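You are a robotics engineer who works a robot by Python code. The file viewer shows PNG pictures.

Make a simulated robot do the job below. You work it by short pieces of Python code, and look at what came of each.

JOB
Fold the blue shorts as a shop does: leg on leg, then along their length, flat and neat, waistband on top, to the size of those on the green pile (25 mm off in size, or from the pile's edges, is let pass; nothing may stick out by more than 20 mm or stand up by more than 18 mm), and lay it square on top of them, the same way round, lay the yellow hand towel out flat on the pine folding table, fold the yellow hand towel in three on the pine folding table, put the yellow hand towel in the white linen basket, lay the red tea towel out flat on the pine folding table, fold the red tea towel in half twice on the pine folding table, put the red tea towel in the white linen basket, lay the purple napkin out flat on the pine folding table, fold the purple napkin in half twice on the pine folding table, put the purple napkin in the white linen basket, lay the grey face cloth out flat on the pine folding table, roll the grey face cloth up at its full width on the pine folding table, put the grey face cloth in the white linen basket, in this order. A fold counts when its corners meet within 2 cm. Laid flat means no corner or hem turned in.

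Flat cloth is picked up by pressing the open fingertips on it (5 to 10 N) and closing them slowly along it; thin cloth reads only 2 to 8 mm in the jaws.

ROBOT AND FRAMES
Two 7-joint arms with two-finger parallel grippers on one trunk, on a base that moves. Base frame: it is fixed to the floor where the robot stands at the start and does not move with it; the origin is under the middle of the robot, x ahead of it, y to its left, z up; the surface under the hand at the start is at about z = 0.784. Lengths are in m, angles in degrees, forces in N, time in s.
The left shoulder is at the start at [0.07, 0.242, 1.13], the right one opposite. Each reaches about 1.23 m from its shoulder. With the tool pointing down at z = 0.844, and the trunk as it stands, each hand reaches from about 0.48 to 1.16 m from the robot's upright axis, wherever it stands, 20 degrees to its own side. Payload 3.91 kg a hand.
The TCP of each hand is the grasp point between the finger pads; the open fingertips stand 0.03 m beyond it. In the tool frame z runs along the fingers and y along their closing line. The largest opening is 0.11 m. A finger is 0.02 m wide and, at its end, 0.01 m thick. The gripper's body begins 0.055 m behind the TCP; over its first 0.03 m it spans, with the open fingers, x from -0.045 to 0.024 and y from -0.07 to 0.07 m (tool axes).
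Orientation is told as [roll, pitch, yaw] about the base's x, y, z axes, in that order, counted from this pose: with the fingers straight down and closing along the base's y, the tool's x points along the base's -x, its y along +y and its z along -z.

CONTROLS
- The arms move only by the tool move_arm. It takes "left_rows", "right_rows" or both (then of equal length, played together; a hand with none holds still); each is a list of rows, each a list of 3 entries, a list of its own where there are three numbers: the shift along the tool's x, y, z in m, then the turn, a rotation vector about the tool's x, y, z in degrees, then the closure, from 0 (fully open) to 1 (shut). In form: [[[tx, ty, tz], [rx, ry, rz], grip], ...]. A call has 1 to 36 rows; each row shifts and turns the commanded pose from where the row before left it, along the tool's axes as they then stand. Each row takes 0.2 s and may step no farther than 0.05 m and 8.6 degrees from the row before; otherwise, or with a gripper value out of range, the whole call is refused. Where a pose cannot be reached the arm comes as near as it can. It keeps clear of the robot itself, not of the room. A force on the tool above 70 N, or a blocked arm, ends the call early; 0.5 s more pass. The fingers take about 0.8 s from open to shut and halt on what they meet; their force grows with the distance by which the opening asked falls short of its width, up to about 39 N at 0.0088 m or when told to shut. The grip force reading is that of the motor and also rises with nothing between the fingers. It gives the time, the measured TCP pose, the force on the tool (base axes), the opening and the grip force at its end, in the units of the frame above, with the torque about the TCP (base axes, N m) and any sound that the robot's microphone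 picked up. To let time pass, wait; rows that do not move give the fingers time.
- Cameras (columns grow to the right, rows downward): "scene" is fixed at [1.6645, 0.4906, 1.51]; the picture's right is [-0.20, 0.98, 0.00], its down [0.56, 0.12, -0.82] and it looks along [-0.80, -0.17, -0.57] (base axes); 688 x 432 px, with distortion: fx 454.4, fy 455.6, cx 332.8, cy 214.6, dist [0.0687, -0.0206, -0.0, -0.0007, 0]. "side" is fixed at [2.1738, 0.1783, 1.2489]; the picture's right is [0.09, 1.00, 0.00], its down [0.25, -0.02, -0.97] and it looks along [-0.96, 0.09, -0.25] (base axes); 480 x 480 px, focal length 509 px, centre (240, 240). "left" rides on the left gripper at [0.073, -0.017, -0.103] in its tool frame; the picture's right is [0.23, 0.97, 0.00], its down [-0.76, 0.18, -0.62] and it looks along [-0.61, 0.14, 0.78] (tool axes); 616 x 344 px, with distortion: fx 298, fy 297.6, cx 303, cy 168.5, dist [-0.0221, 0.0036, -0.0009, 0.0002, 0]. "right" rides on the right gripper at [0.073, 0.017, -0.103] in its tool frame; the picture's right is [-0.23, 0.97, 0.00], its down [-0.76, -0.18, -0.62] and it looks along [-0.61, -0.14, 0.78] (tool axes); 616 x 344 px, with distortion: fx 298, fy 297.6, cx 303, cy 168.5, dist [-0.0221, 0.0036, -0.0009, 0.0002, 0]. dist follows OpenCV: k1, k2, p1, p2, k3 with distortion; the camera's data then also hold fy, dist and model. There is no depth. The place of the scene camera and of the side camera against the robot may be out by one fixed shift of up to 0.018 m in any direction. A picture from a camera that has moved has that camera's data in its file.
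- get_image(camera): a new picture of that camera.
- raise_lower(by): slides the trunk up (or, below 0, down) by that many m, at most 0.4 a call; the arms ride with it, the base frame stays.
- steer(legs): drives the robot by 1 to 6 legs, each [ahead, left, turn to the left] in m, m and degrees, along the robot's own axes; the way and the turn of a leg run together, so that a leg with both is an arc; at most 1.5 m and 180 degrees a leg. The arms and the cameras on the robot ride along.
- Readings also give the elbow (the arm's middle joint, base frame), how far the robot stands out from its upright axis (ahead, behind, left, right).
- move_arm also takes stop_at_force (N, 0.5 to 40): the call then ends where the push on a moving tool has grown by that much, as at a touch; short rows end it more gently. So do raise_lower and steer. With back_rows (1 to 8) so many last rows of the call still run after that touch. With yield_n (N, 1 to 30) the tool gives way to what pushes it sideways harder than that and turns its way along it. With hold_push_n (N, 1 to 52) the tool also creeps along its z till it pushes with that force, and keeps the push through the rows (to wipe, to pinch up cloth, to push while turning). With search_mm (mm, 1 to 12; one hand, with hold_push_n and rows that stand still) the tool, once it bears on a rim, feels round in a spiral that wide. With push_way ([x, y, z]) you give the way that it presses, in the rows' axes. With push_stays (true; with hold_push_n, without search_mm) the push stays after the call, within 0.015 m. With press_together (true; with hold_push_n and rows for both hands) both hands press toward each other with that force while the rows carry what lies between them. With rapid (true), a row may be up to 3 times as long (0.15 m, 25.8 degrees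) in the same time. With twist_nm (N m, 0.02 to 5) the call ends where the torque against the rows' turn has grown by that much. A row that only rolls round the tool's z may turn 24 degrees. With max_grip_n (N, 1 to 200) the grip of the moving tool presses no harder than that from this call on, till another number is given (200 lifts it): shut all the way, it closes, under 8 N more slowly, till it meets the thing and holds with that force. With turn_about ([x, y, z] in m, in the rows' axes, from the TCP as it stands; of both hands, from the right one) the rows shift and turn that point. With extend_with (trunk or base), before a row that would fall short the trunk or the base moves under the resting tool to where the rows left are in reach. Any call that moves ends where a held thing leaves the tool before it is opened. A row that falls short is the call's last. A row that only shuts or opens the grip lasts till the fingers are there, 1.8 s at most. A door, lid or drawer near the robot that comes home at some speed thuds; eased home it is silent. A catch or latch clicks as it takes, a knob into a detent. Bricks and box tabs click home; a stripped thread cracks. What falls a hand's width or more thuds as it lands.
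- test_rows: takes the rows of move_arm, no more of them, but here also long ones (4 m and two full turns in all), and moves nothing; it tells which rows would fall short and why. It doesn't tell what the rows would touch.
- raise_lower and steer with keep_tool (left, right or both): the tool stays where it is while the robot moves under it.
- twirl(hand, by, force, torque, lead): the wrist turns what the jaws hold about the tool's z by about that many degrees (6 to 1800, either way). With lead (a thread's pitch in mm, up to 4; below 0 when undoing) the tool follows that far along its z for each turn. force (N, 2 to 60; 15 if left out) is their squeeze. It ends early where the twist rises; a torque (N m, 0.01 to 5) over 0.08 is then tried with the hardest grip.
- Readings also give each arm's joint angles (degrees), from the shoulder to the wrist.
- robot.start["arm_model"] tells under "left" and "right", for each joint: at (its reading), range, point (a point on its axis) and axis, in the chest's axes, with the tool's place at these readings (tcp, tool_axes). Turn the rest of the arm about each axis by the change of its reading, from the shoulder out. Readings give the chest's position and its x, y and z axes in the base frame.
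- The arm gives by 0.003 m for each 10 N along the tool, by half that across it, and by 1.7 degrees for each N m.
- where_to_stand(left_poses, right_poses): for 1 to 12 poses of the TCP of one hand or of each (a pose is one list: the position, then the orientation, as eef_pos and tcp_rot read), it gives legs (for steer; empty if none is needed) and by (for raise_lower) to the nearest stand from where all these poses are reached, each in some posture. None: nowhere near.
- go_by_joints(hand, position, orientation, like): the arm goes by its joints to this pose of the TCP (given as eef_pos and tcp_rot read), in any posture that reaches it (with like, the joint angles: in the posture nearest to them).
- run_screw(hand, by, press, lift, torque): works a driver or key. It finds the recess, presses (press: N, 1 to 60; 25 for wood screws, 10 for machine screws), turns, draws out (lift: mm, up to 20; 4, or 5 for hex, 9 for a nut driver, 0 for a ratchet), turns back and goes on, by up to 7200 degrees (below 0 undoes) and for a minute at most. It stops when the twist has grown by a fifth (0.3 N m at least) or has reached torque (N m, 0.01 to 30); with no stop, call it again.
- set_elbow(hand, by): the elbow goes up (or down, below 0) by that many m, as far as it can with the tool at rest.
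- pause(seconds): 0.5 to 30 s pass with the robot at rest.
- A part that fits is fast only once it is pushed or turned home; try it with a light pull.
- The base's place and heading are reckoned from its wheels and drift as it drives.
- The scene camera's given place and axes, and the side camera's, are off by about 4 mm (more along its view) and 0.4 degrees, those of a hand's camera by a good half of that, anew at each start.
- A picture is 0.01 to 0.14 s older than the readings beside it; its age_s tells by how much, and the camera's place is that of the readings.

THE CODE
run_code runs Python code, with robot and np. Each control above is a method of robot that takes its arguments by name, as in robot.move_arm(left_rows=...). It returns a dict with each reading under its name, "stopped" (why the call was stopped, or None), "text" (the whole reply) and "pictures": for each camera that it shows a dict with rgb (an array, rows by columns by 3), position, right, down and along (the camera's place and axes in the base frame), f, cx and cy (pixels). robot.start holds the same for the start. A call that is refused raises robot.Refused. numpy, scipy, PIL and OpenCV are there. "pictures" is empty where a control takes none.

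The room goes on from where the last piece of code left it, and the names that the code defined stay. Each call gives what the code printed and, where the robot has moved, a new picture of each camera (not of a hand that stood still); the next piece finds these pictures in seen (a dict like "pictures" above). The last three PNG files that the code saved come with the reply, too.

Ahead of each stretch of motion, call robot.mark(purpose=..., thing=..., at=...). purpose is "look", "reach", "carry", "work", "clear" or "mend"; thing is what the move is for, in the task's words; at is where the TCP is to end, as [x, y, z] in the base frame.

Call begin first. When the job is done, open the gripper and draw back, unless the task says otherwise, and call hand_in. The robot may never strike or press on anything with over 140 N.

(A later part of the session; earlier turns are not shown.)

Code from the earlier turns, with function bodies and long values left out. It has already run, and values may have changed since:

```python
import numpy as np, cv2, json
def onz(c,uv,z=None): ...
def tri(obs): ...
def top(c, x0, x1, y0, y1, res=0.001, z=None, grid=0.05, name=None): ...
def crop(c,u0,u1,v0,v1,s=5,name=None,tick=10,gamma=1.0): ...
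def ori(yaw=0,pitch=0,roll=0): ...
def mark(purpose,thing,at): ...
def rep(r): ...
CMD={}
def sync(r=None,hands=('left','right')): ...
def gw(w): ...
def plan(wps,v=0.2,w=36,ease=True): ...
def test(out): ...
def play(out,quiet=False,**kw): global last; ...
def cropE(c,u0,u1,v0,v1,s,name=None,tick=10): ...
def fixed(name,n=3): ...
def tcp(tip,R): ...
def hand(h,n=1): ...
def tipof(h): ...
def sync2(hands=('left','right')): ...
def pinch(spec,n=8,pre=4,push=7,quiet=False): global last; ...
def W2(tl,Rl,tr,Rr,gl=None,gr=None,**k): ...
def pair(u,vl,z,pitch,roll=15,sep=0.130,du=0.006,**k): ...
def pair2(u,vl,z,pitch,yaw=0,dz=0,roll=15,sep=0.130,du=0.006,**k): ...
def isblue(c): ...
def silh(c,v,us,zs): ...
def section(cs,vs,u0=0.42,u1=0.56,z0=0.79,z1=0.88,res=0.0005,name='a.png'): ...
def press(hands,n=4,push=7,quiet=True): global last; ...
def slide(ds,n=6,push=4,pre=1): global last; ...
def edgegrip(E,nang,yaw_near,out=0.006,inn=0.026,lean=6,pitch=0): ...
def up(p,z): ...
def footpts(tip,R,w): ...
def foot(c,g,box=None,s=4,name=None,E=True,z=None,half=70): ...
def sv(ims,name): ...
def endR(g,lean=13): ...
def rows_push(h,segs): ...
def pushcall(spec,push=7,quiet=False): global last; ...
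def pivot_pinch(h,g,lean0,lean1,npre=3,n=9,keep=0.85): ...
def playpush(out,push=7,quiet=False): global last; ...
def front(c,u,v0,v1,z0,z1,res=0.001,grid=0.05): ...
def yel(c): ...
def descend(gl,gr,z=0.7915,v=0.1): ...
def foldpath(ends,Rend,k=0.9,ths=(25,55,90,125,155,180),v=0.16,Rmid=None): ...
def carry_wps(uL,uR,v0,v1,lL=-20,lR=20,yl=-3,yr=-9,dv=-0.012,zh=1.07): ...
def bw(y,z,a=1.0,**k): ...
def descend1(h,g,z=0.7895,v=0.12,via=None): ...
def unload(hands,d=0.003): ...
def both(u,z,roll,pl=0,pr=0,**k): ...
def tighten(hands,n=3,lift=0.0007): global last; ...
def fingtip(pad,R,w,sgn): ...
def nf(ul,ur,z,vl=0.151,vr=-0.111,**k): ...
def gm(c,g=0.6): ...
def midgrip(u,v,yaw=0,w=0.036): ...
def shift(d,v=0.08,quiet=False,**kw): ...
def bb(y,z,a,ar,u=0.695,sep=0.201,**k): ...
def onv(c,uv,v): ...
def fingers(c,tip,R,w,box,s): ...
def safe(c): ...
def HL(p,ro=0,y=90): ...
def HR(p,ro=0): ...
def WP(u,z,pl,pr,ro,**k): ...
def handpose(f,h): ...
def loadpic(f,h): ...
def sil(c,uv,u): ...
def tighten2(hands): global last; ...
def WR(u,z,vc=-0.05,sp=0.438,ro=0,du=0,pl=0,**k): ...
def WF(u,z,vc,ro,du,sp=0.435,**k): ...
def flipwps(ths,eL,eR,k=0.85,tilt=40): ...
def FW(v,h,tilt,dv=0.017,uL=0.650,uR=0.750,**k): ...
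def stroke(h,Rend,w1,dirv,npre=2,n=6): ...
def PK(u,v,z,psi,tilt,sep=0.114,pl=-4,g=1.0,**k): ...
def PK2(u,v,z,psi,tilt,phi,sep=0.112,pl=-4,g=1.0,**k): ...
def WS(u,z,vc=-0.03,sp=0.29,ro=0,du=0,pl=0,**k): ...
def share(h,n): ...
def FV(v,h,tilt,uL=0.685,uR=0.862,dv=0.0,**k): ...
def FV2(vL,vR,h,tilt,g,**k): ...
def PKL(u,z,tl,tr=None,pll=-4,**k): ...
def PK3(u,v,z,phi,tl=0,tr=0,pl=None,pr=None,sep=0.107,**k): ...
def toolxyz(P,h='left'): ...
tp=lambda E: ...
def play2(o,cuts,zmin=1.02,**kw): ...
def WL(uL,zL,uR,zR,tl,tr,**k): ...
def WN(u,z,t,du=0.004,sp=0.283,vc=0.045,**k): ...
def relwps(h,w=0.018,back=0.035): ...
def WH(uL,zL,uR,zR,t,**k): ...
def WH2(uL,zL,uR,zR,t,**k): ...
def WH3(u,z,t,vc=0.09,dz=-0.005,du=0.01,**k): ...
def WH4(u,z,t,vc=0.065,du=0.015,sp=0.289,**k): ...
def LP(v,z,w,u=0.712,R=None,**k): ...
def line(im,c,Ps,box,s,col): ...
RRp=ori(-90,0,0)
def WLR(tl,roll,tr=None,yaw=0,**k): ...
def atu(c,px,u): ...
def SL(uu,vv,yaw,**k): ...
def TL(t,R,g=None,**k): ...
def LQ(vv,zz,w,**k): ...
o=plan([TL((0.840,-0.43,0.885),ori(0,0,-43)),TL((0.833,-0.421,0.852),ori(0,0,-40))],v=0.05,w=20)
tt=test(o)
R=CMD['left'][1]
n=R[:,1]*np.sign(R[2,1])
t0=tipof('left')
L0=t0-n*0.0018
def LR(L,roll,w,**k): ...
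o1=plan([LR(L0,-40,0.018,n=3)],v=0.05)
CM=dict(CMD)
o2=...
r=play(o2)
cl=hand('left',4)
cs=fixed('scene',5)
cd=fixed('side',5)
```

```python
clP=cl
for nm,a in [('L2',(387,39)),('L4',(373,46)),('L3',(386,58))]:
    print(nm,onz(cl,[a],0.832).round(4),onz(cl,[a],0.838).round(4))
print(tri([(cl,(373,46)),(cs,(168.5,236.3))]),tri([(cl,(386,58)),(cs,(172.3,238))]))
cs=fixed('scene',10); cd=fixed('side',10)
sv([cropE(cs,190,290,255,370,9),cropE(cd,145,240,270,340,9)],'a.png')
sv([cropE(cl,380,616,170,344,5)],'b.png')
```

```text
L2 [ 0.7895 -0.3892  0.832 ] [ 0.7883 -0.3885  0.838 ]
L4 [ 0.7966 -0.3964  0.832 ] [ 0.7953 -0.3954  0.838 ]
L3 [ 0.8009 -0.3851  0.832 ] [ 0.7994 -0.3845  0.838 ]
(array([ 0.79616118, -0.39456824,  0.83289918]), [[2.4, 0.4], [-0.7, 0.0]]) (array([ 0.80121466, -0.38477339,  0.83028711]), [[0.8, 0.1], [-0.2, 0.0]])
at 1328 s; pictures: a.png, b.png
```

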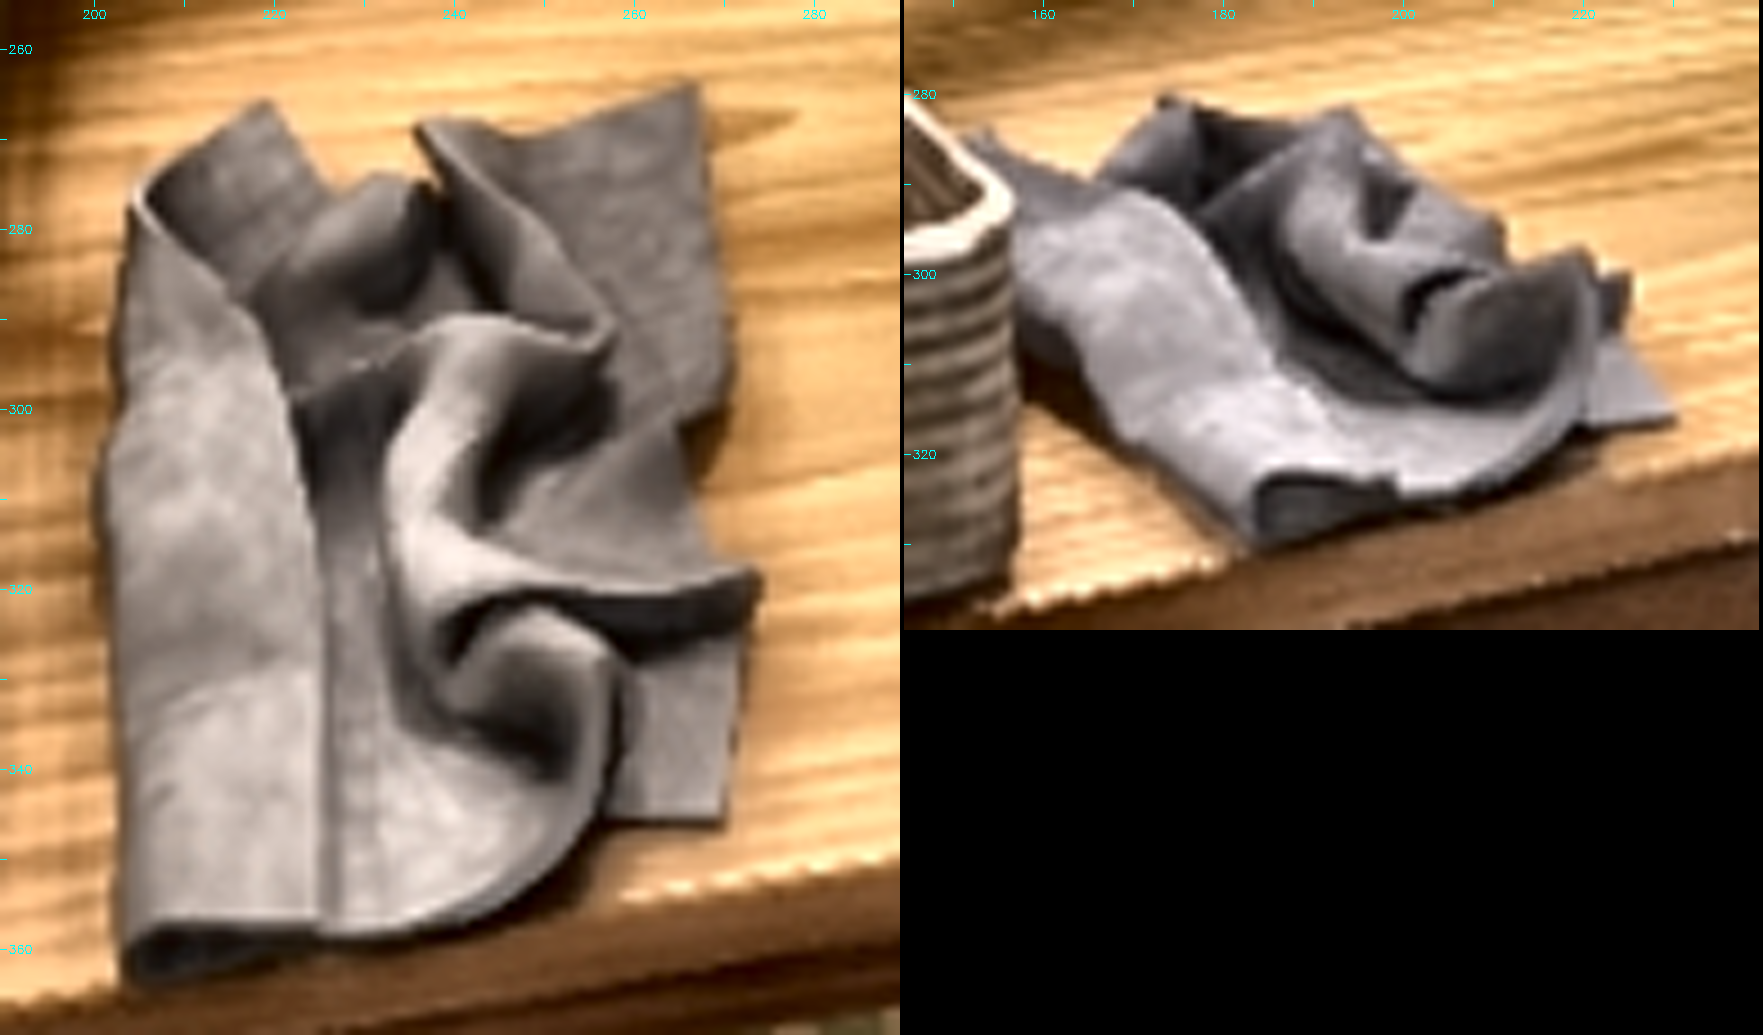

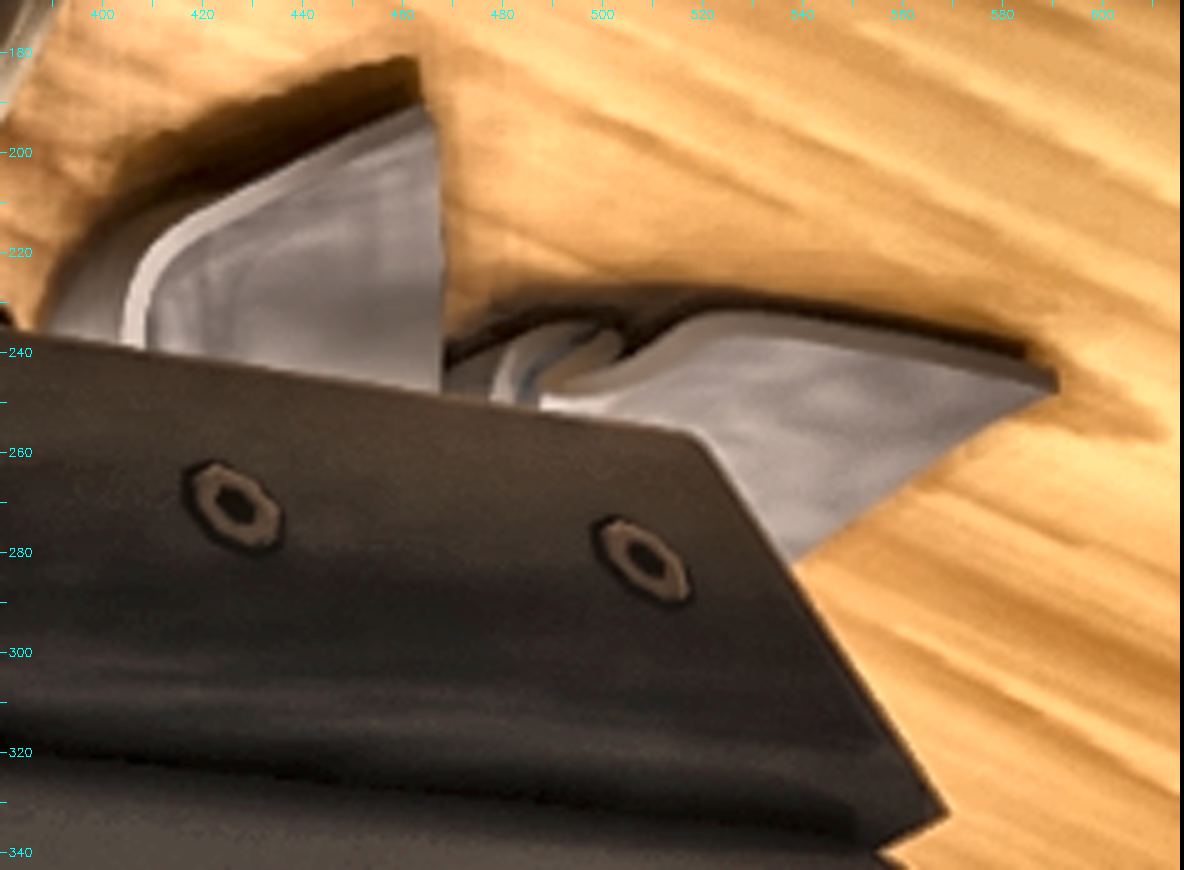

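```python
print('A',tri([(cs,(219,266)),(cl,(465,192))]))
print('B',tri([(cs,(267,264)),(cl,(591,246))]))
print('C',tri([(cs,(270,346)),(cd,(230,316))]))
print('D',tri([(cs,(225,357)),(cd,(199,323))]))
```

```text
A (array([ 0.88872414, -0.27902827,  0.80037691]), [[-0.4, 0.2], [1.2, 0.3]])
B (array([ 0.89139621, -0.16928186,  0.79167498]), [[-0.1, 0.1], [0.4, 0.2]])
C (array([ 1.12543498, -0.1776322 ,  0.78501742]), [[0.0, 0.0], [-0.0, -0.0]])
D (array([ 1.14244278, -0.26070418,  0.79244443]), [[0.5, 0.5], [-0.5, -0.3]])
at 1328 s; pictures: none, as the robot has not moved
```

```python
gB=edgegrip((0.893,-0.186),184,-90,out=0.006,inn=0.037,lean=2.5)
print(gB)
o=plan([TL((0.85,-0.30,0.93),ori(-35,0,-14),gw(0.035)),TL(up(gB['tip'],0.84),gB['R'],gw(gB['w']))],v=0.18,w=40)
tt=test(o); print(len(o['left']),tt)
if tt.startswith('every'):
    mark('reach','grey face cloth',tcp(up(gB['tip'],0.79),gB['R']))
    r=play(o)
    cl=hand('left',1); cl=hand('left',4); cs=fixed('scene',5)
    im=top(cl,0.84,1.02,-0.32,-0.12,res=0.0003,z=0.792,grid=0.01)
    sv([crop(cl,0,616,0,344,2,tick=20,gamma=0.8)],'b.png'); sv([im],'a.png')
```

```text
{'tip': array([ 0.90846224, -0.18491877,  0.784     ]), 'R': array([[-0.06975647,  0.99661459,  0.04351313],
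       [ 0.99756405,  0.06969008,  0.00304273],
       [ 0.        ,  0.04361939, -0.99904822]]), 'w': 0.043, 'n': array([-0.99756405, -0.06975647,  0.        ]), 'yaw': -86, 'sg': 1, 'pitch': 0, 'lean': 2.5}
13 every row is in reach
t 1331.2 stopped: None
L [ 0.9126 -0.1852  0.8637] ypr [-85.9   0.2   2.2] F [-0.9 -0.1  0.1] w 0.0427 g 0.1 q [72, 4, -87, 54, 73, -80, -35] elb [0.57 0.17 1.14]
R [ 0.5811 -0.4496  1.029 ] ypr [-90.1   0.1   0.2] F [-0.1  0.2 -0.1] w 0.0 g 24.7 q [108, 69, -122, 124, -93, 74, -36] elb [ 0.28 -0.81  1.36]
chest [-0.022 -0.083  1.307]
  > left joints allow a turn about the tool's z of: [130.0, -210.0]
  > stops so far: 2
  ! off left [ 0.0054 -0.0002 -0.0063] 0.4
at 1331 s; pictures: scene, left, side, b.png, a.png
```

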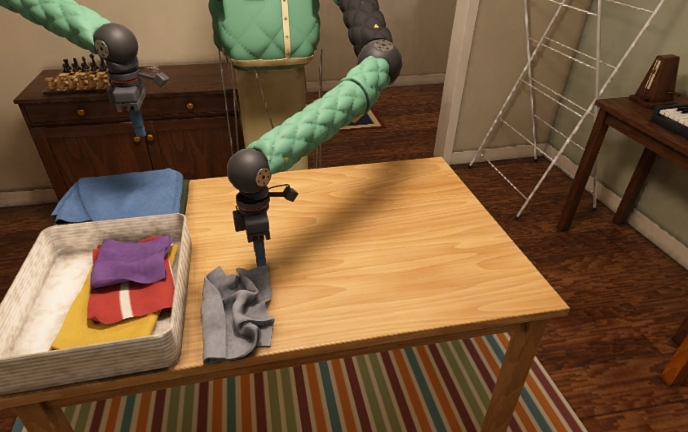

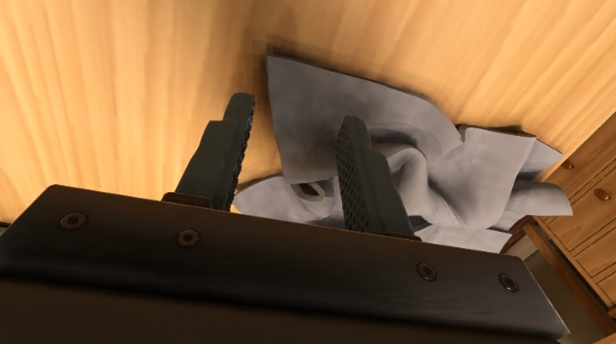

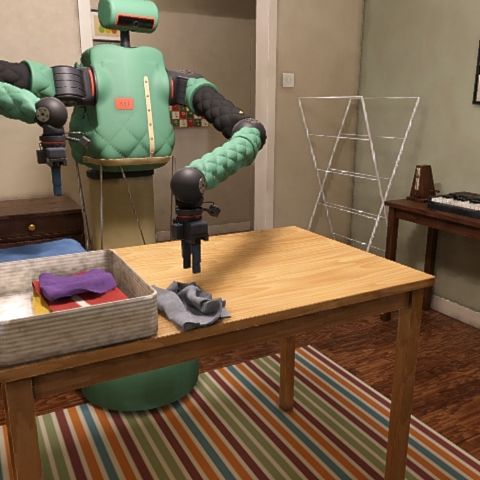

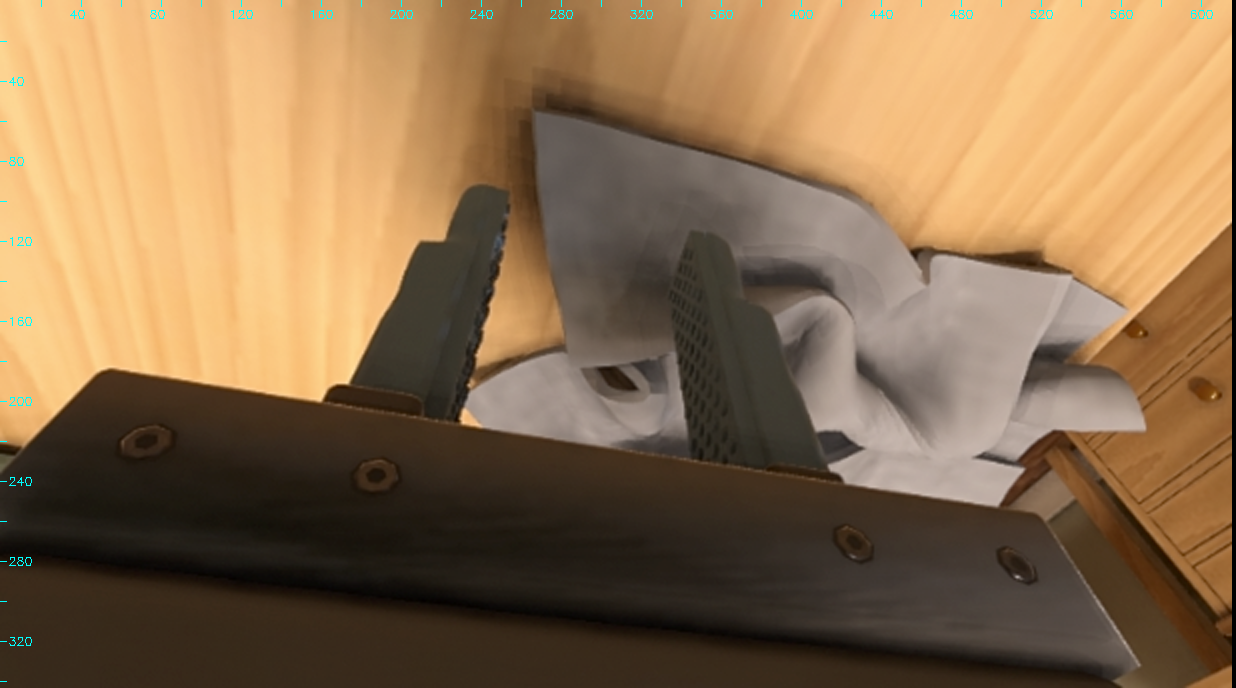

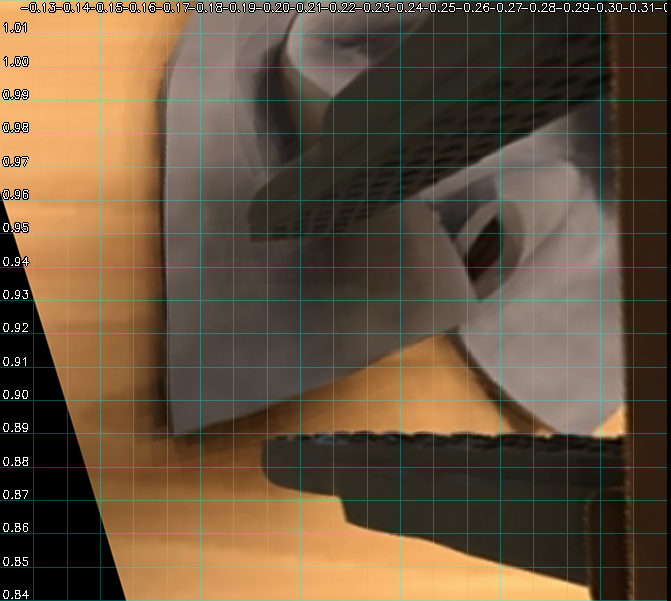

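```python
gB=edgegrip((0.8895,-0.1885),192,-90,out=0.006,inn=0.035,lean=2.8)
o=plan([TL(up(gB['tip'],0.81),gB['R'],gw(gB['w'])),TL(up(gB['tip'],0.795),gB['R'],v=0.04)],v=0.08)
r=play(o,quiet=True,max_grip_n=200)
press(['left'],n=5,push=7); print(share('left',gB['n']))
cl=hand('left',3)
im=top(cl,0.86,0.96,-0.25,-0.14,res=0.0002,z=0.789,grid=0.01)
sv([crop(cl,200,420,30,200,4,tick=10,gamma=0.8),im],'b.png')
```

```text
! off left [ 0.0032 -0.0001 -0.0066] 0.4
[('left', array([ 0.908 , -0.1847,  0.7865]), array([-1.7,  0.4,  7. ]))]
-0.01645058094669719
at 1334 s; pictures: scene, left, side, b.png
```

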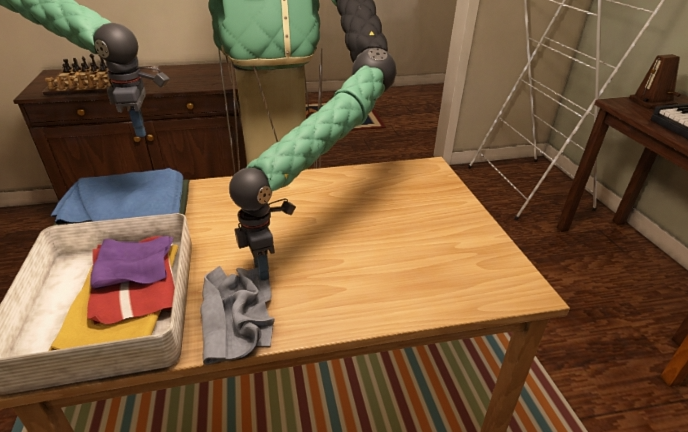

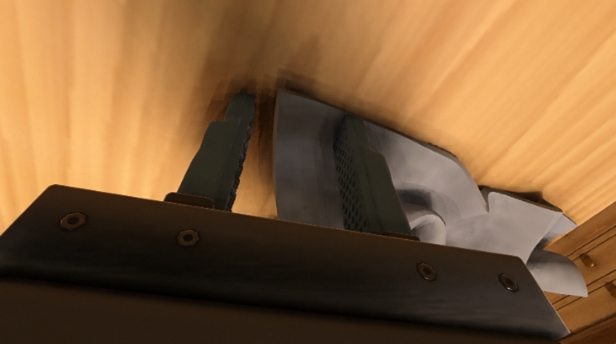

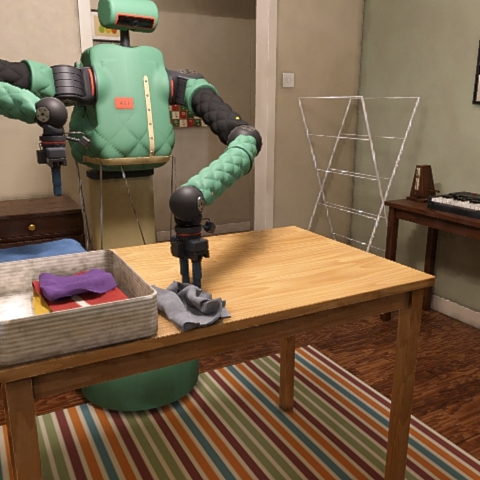

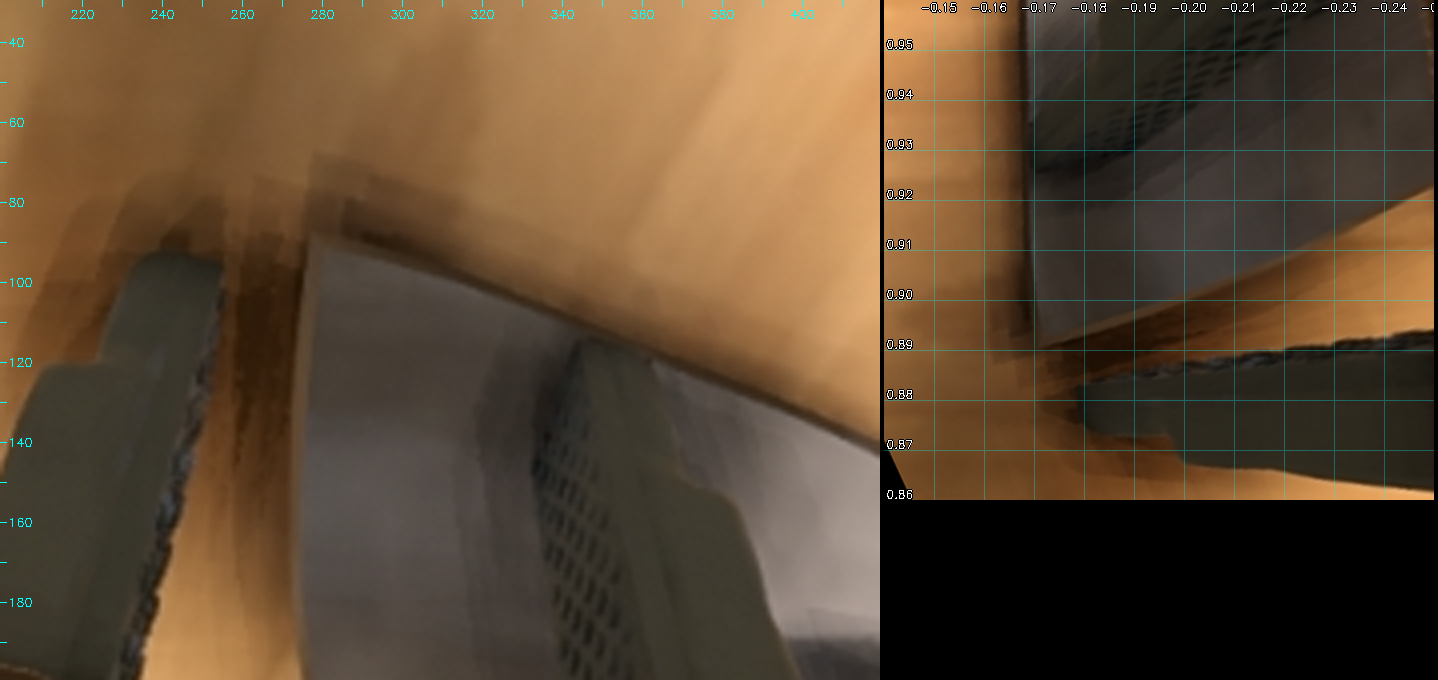

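```python
ws=np.linspace(gB['w'],0,10)[1:]
rows=[[[0,0,0],[0,0,0],gw(w)] for w in ws]+[[[0,0,0],[0,0,0],1.0]]*2
r=robot.move_arm(left_rows=rows,hold_push_n=7); last=r; CMD['left'][2]=1.0; sync(r,['left']); rep(r)
cl=hand('left',3); cs=fixed('scene',5)
sv([crop(cl,200,420,30,200,4,tick=10,gamma=0.6),crop(cs,195,290,245,365,7,gamma=0.8)],'b.png')
```

```text
t 1342.3 stopped: None
L [ 0.907  -0.186   0.8182] ypr [-77.8   0.3   2.8] F [-0.1  0.2  7.6] w 0.0063 g 8.0 q [69, 3, -88, 52, 70, -77, -28] elb [0.56 0.16 1.11]
R [ 0.5809 -0.4497  1.0291] ypr [-90.1   0.1   0.2] F [-0.1 -0.2  0.1] w 0.0 g 24.1 q [108, 69, -122, 124, -93, 74, -36] elb [ 0.28 -0.81  1.36]
chest [-0.023 -0.082  1.309]
  > left joints allow a turn about the tool's z of: [140.0, -220.0]
  > stops so far: 2
at 1342 s; pictures: scene, left, side, b.png
```

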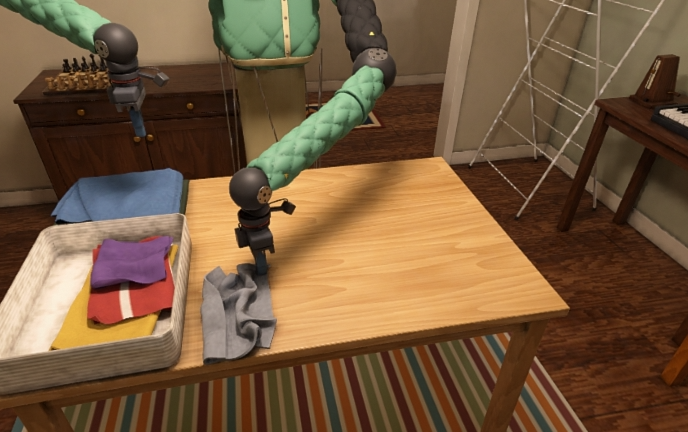

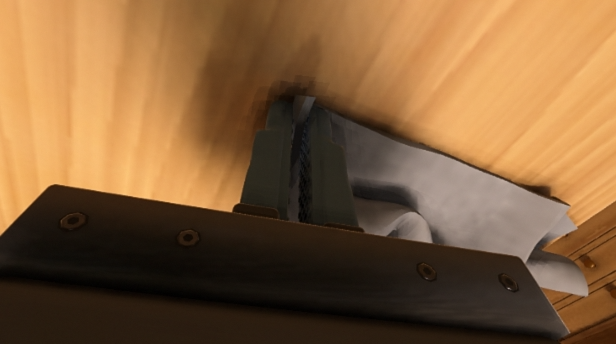

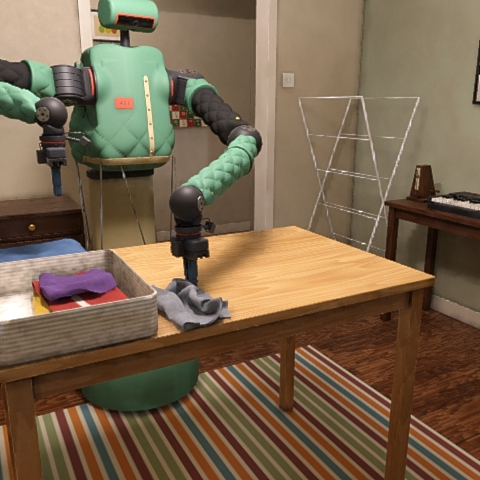

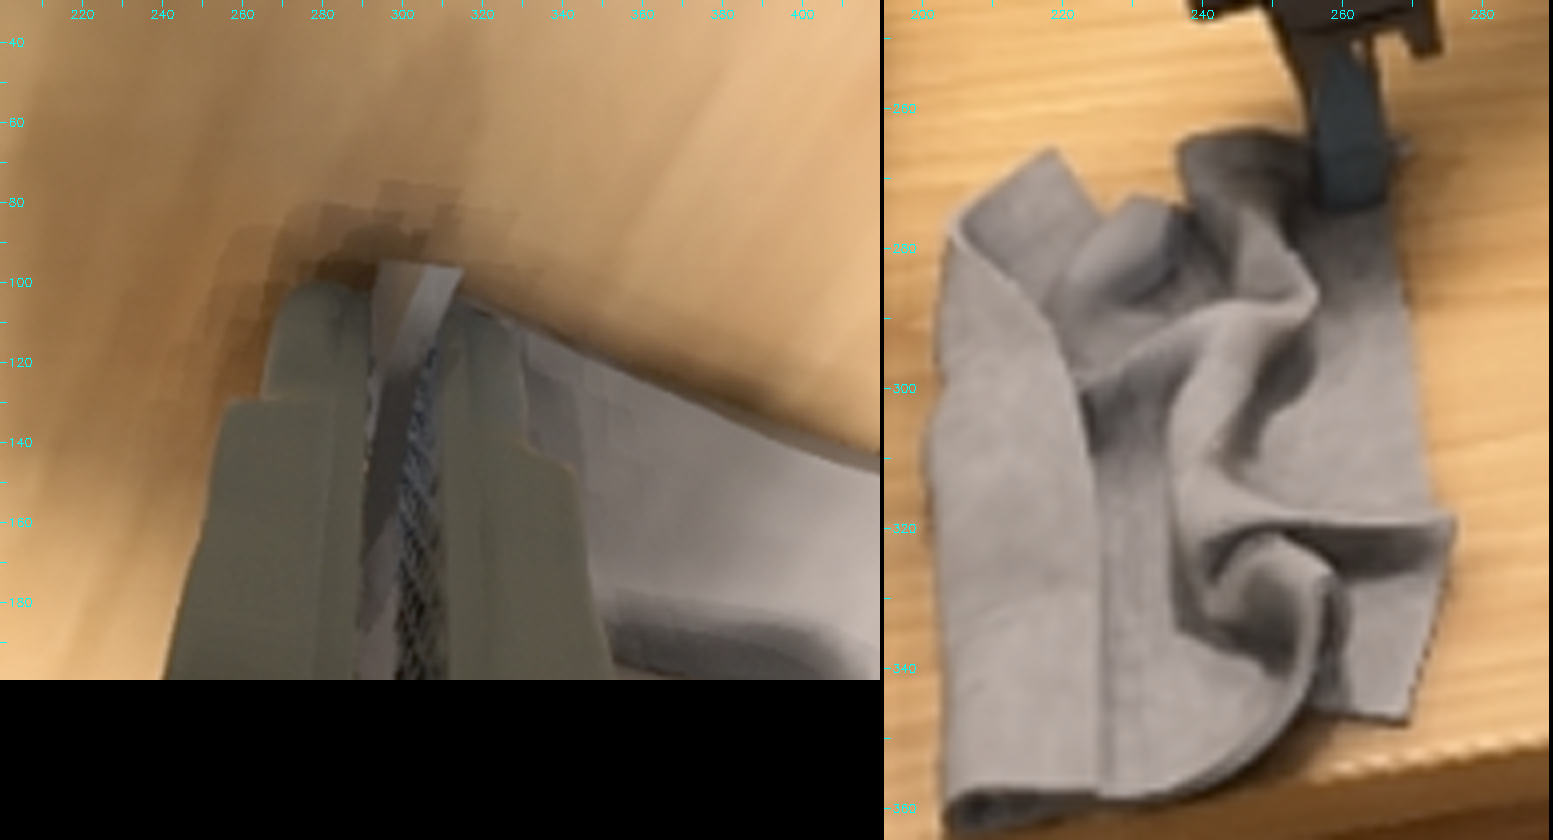

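```python
sync2(['left'])
RL=ori(-85,0,12); RR=ori(-90,0,20)
o=plan([dict(left=(tcp(tipof('left')+[-0.004,0.004,0.018],gB['R']),gB['R'],1.0),right=(tcp((0.60,-0.44,1.0),RRp),RRp,gw(0.01)),v=0.06),
        W2((0.80,0.0,0.84),RL,(0.70,-0.27,0.95),RR,1.0,gw(0.04))],v=0.14)
tt=test(o); print(len(o['left']),tt)
if tt.startswith('every'):
    mark('work','grey face cloth',o['left'][-1][0])
    r=play2(o,[0.5],max_grip_n=15)
    cl=hand('left',1); cl=hand('left',3); cr=hand('right',3); cs=fixed('scene',5); cd=fixed('side',5)
    sv([crop(cr,0,616,0,344,2,tick=20,gamma=0.8)],'b.png'); sv([crop(cs,200,370,200,350,6,gamma=0.8),crop(cd,150,290,230,340,6,gamma=0.8)],'a.png')
```

```text
11 every row is in reach
  ! off left [ 0.0021 -0.0008 -0.0036] 0.3
elbow [ 0.32 -0.79  1.36]
t 1347.0 stopped: None
L [ 0.7957 -0.0018  0.8644] ypr [-85.   -0.1  11.5] F [ 0.7 -0.4  0.3] w 0.0031 g 16.2 q [70, 31, -90, 92, 62, -76, -20] elb [0.51 0.41 1.14]
R [ 0.6899 -0.2697  0.9764] ypr [-89.7  -0.1  20.1] F [-0.7  0.1  0.2] w 0.0405 g 0.0 q [98, 47, -118, 118, -117, 63, -10] elb [ 0.45 -0.69  1.35]
chest [-0.021 -0.079  1.309]
  > left joints allow a turn about the tool's z of: [160.0, -250.0]
  > right joints allow a turn about the tool's z of: [190.0, -170.0]
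  > stops so far: 2
  ! off left [ 0.0019 -0.0013 -0.0049] 0.5
at 1347 s; pictures: scene, right, left, side, b.png, a.png
```

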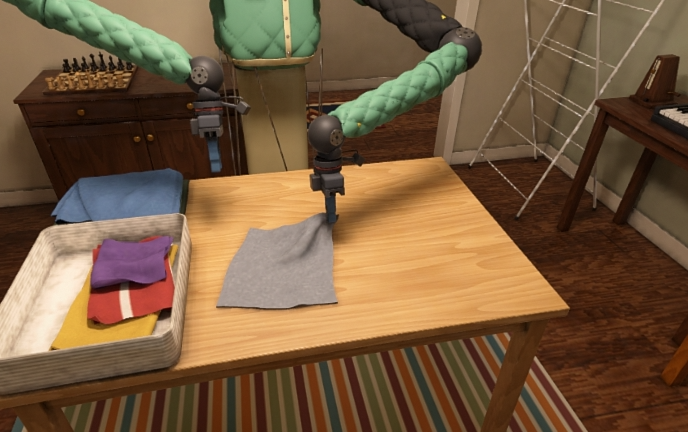

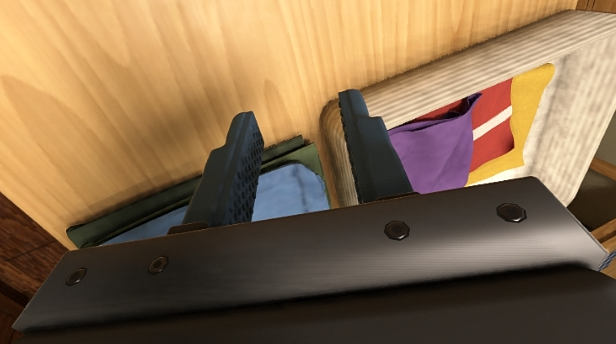

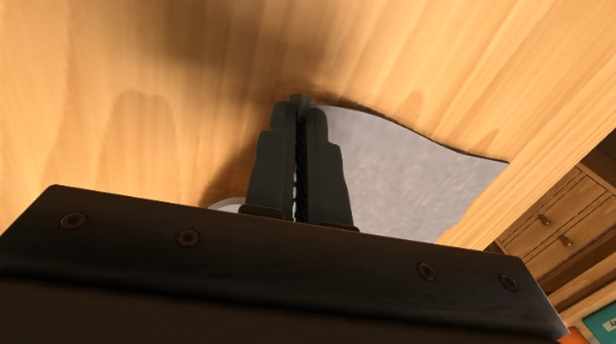

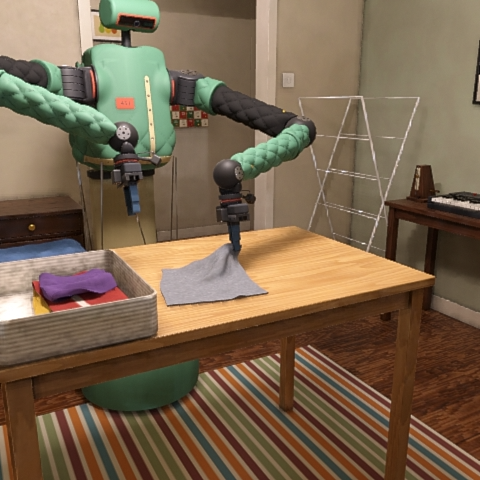

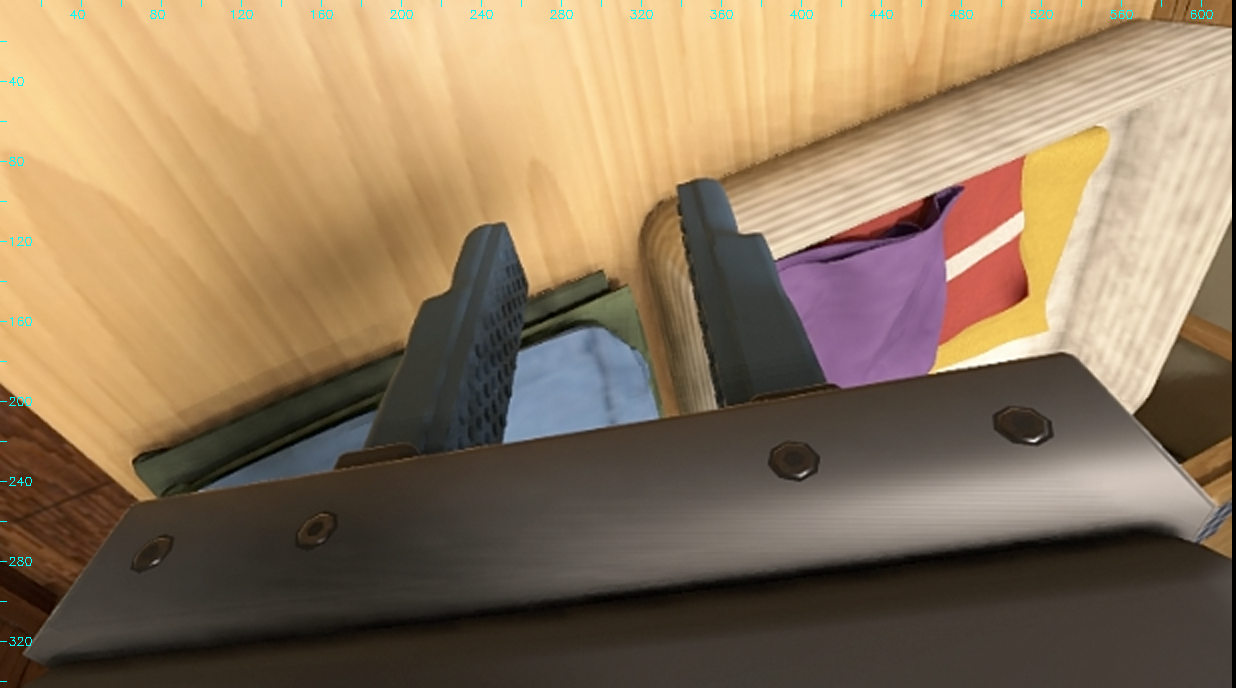

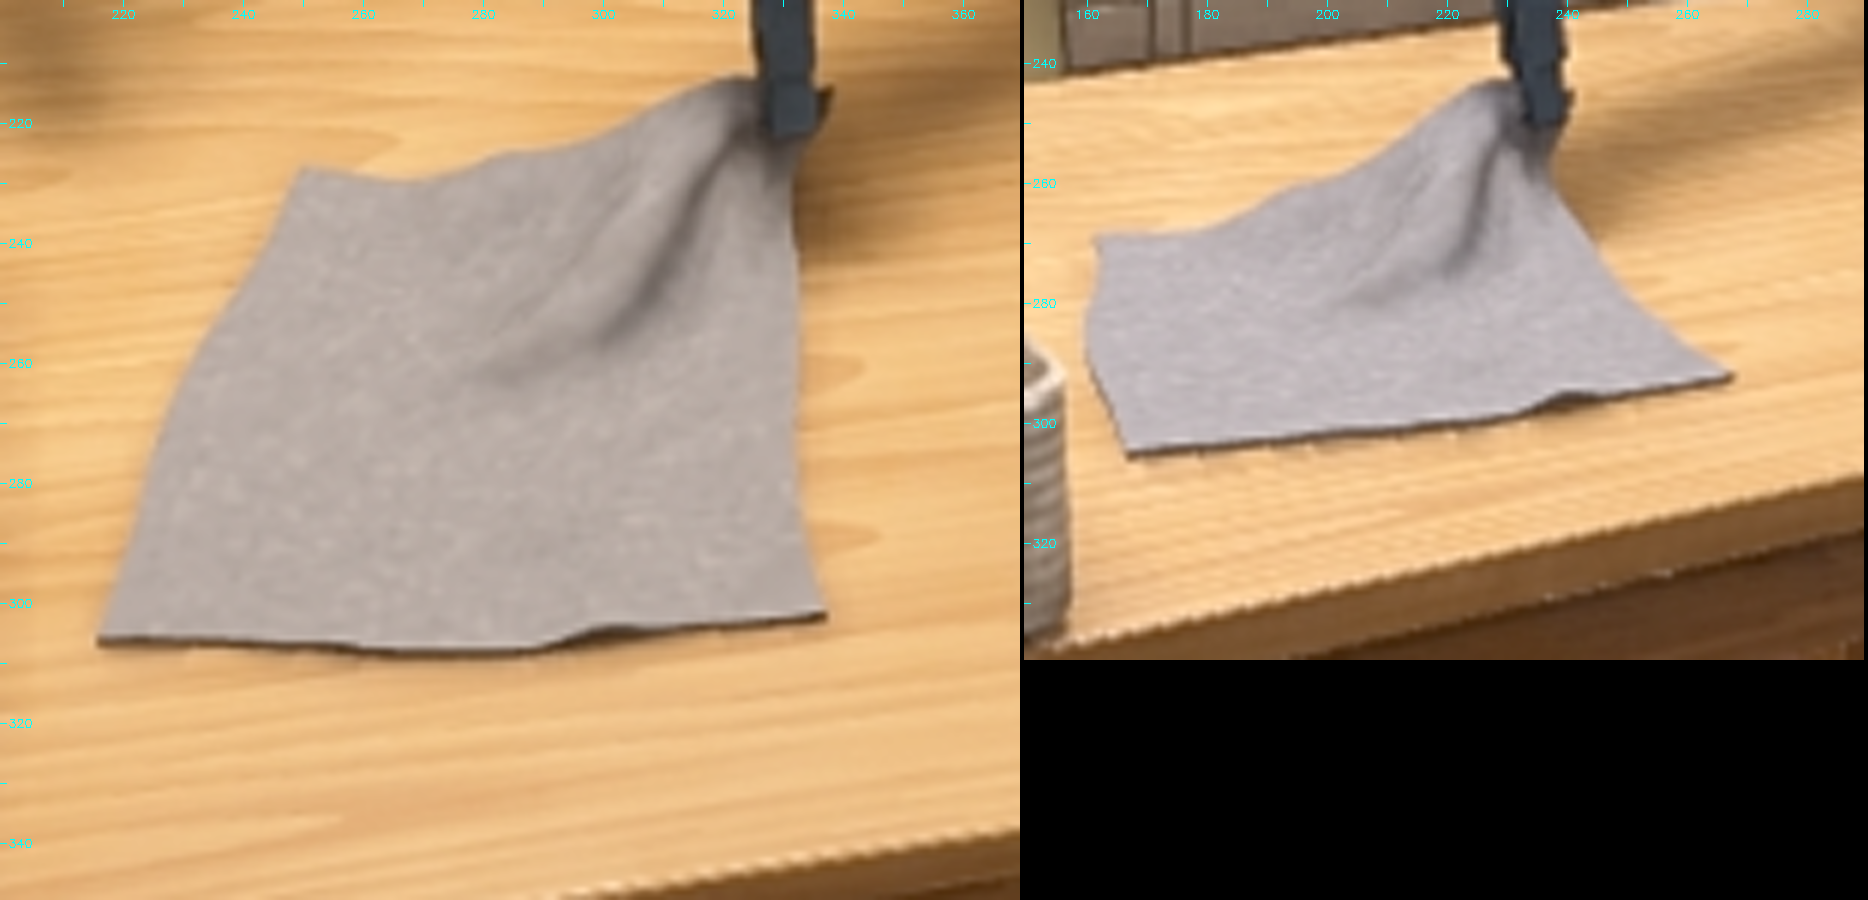

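```python
print(onz(cs,[(249.5,227.5),(215.5,306),(337.5,302)],0.788).round(3))
Re=ori(-90,0,44)
o=plan([TL((0.765,0.035,0.825),ori(-88,0,28)),TL((0.735,0.064,0.803),Re,v=0.06)],v=0.1,w=30)
tt=test(o); print(len(o['left']),tt)
if tt.startswith('every'):
    mark('work','grey face cloth',o['left'][-1][0])
    r=play(o)
    cl=hand('left',1); cl=hand('left',3); cs=fixed('scene',5); cd=fixed('side',5)
    sv([crop(cl,0,616,0,344,2,tick=20,gamma=0.8)],'b.png'); sv([crop(cs,220,390,180,320,6,gamma=0.8),crop(cd,160,300,220,320,6,gamma=0.8)],'a.png')
```

```text
[[ 0.733 -0.205  0.788]
 [ 1.002 -0.284  0.788]
 [ 1.038 -0.028  0.788]]
9 every row is in reach
t 1349.2 stopped: None
L [0.7154 0.0644 0.8207] ypr [-90.1  -0.3  43.9] F [-0.6  0.  -1.4] w 0.0032 g 15.7 q [62, 43, -97, 111, 15, -67, -1] elb [0.42 0.51 1.11]
R [ 0.6898 -0.2692  0.9764] ypr [-89.7  -0.1  20.1] F [ 0.1 -0.9  0. ] w 0.0405 g 0.1 q [98, 47, -118, 118, -117, 62, -10] elb [ 0.45 -0.69  1.35]
chest [-0.022 -0.078  1.31 ]
  > left joints allow a turn about the tool's z of: [210.0, -260.0]
  > stops so far: 2
  ! off left [ 0.0012  0.0004 -0.0039] 0.3
at 1349 s; pictures: scene, left, side, b.png, a.png
```

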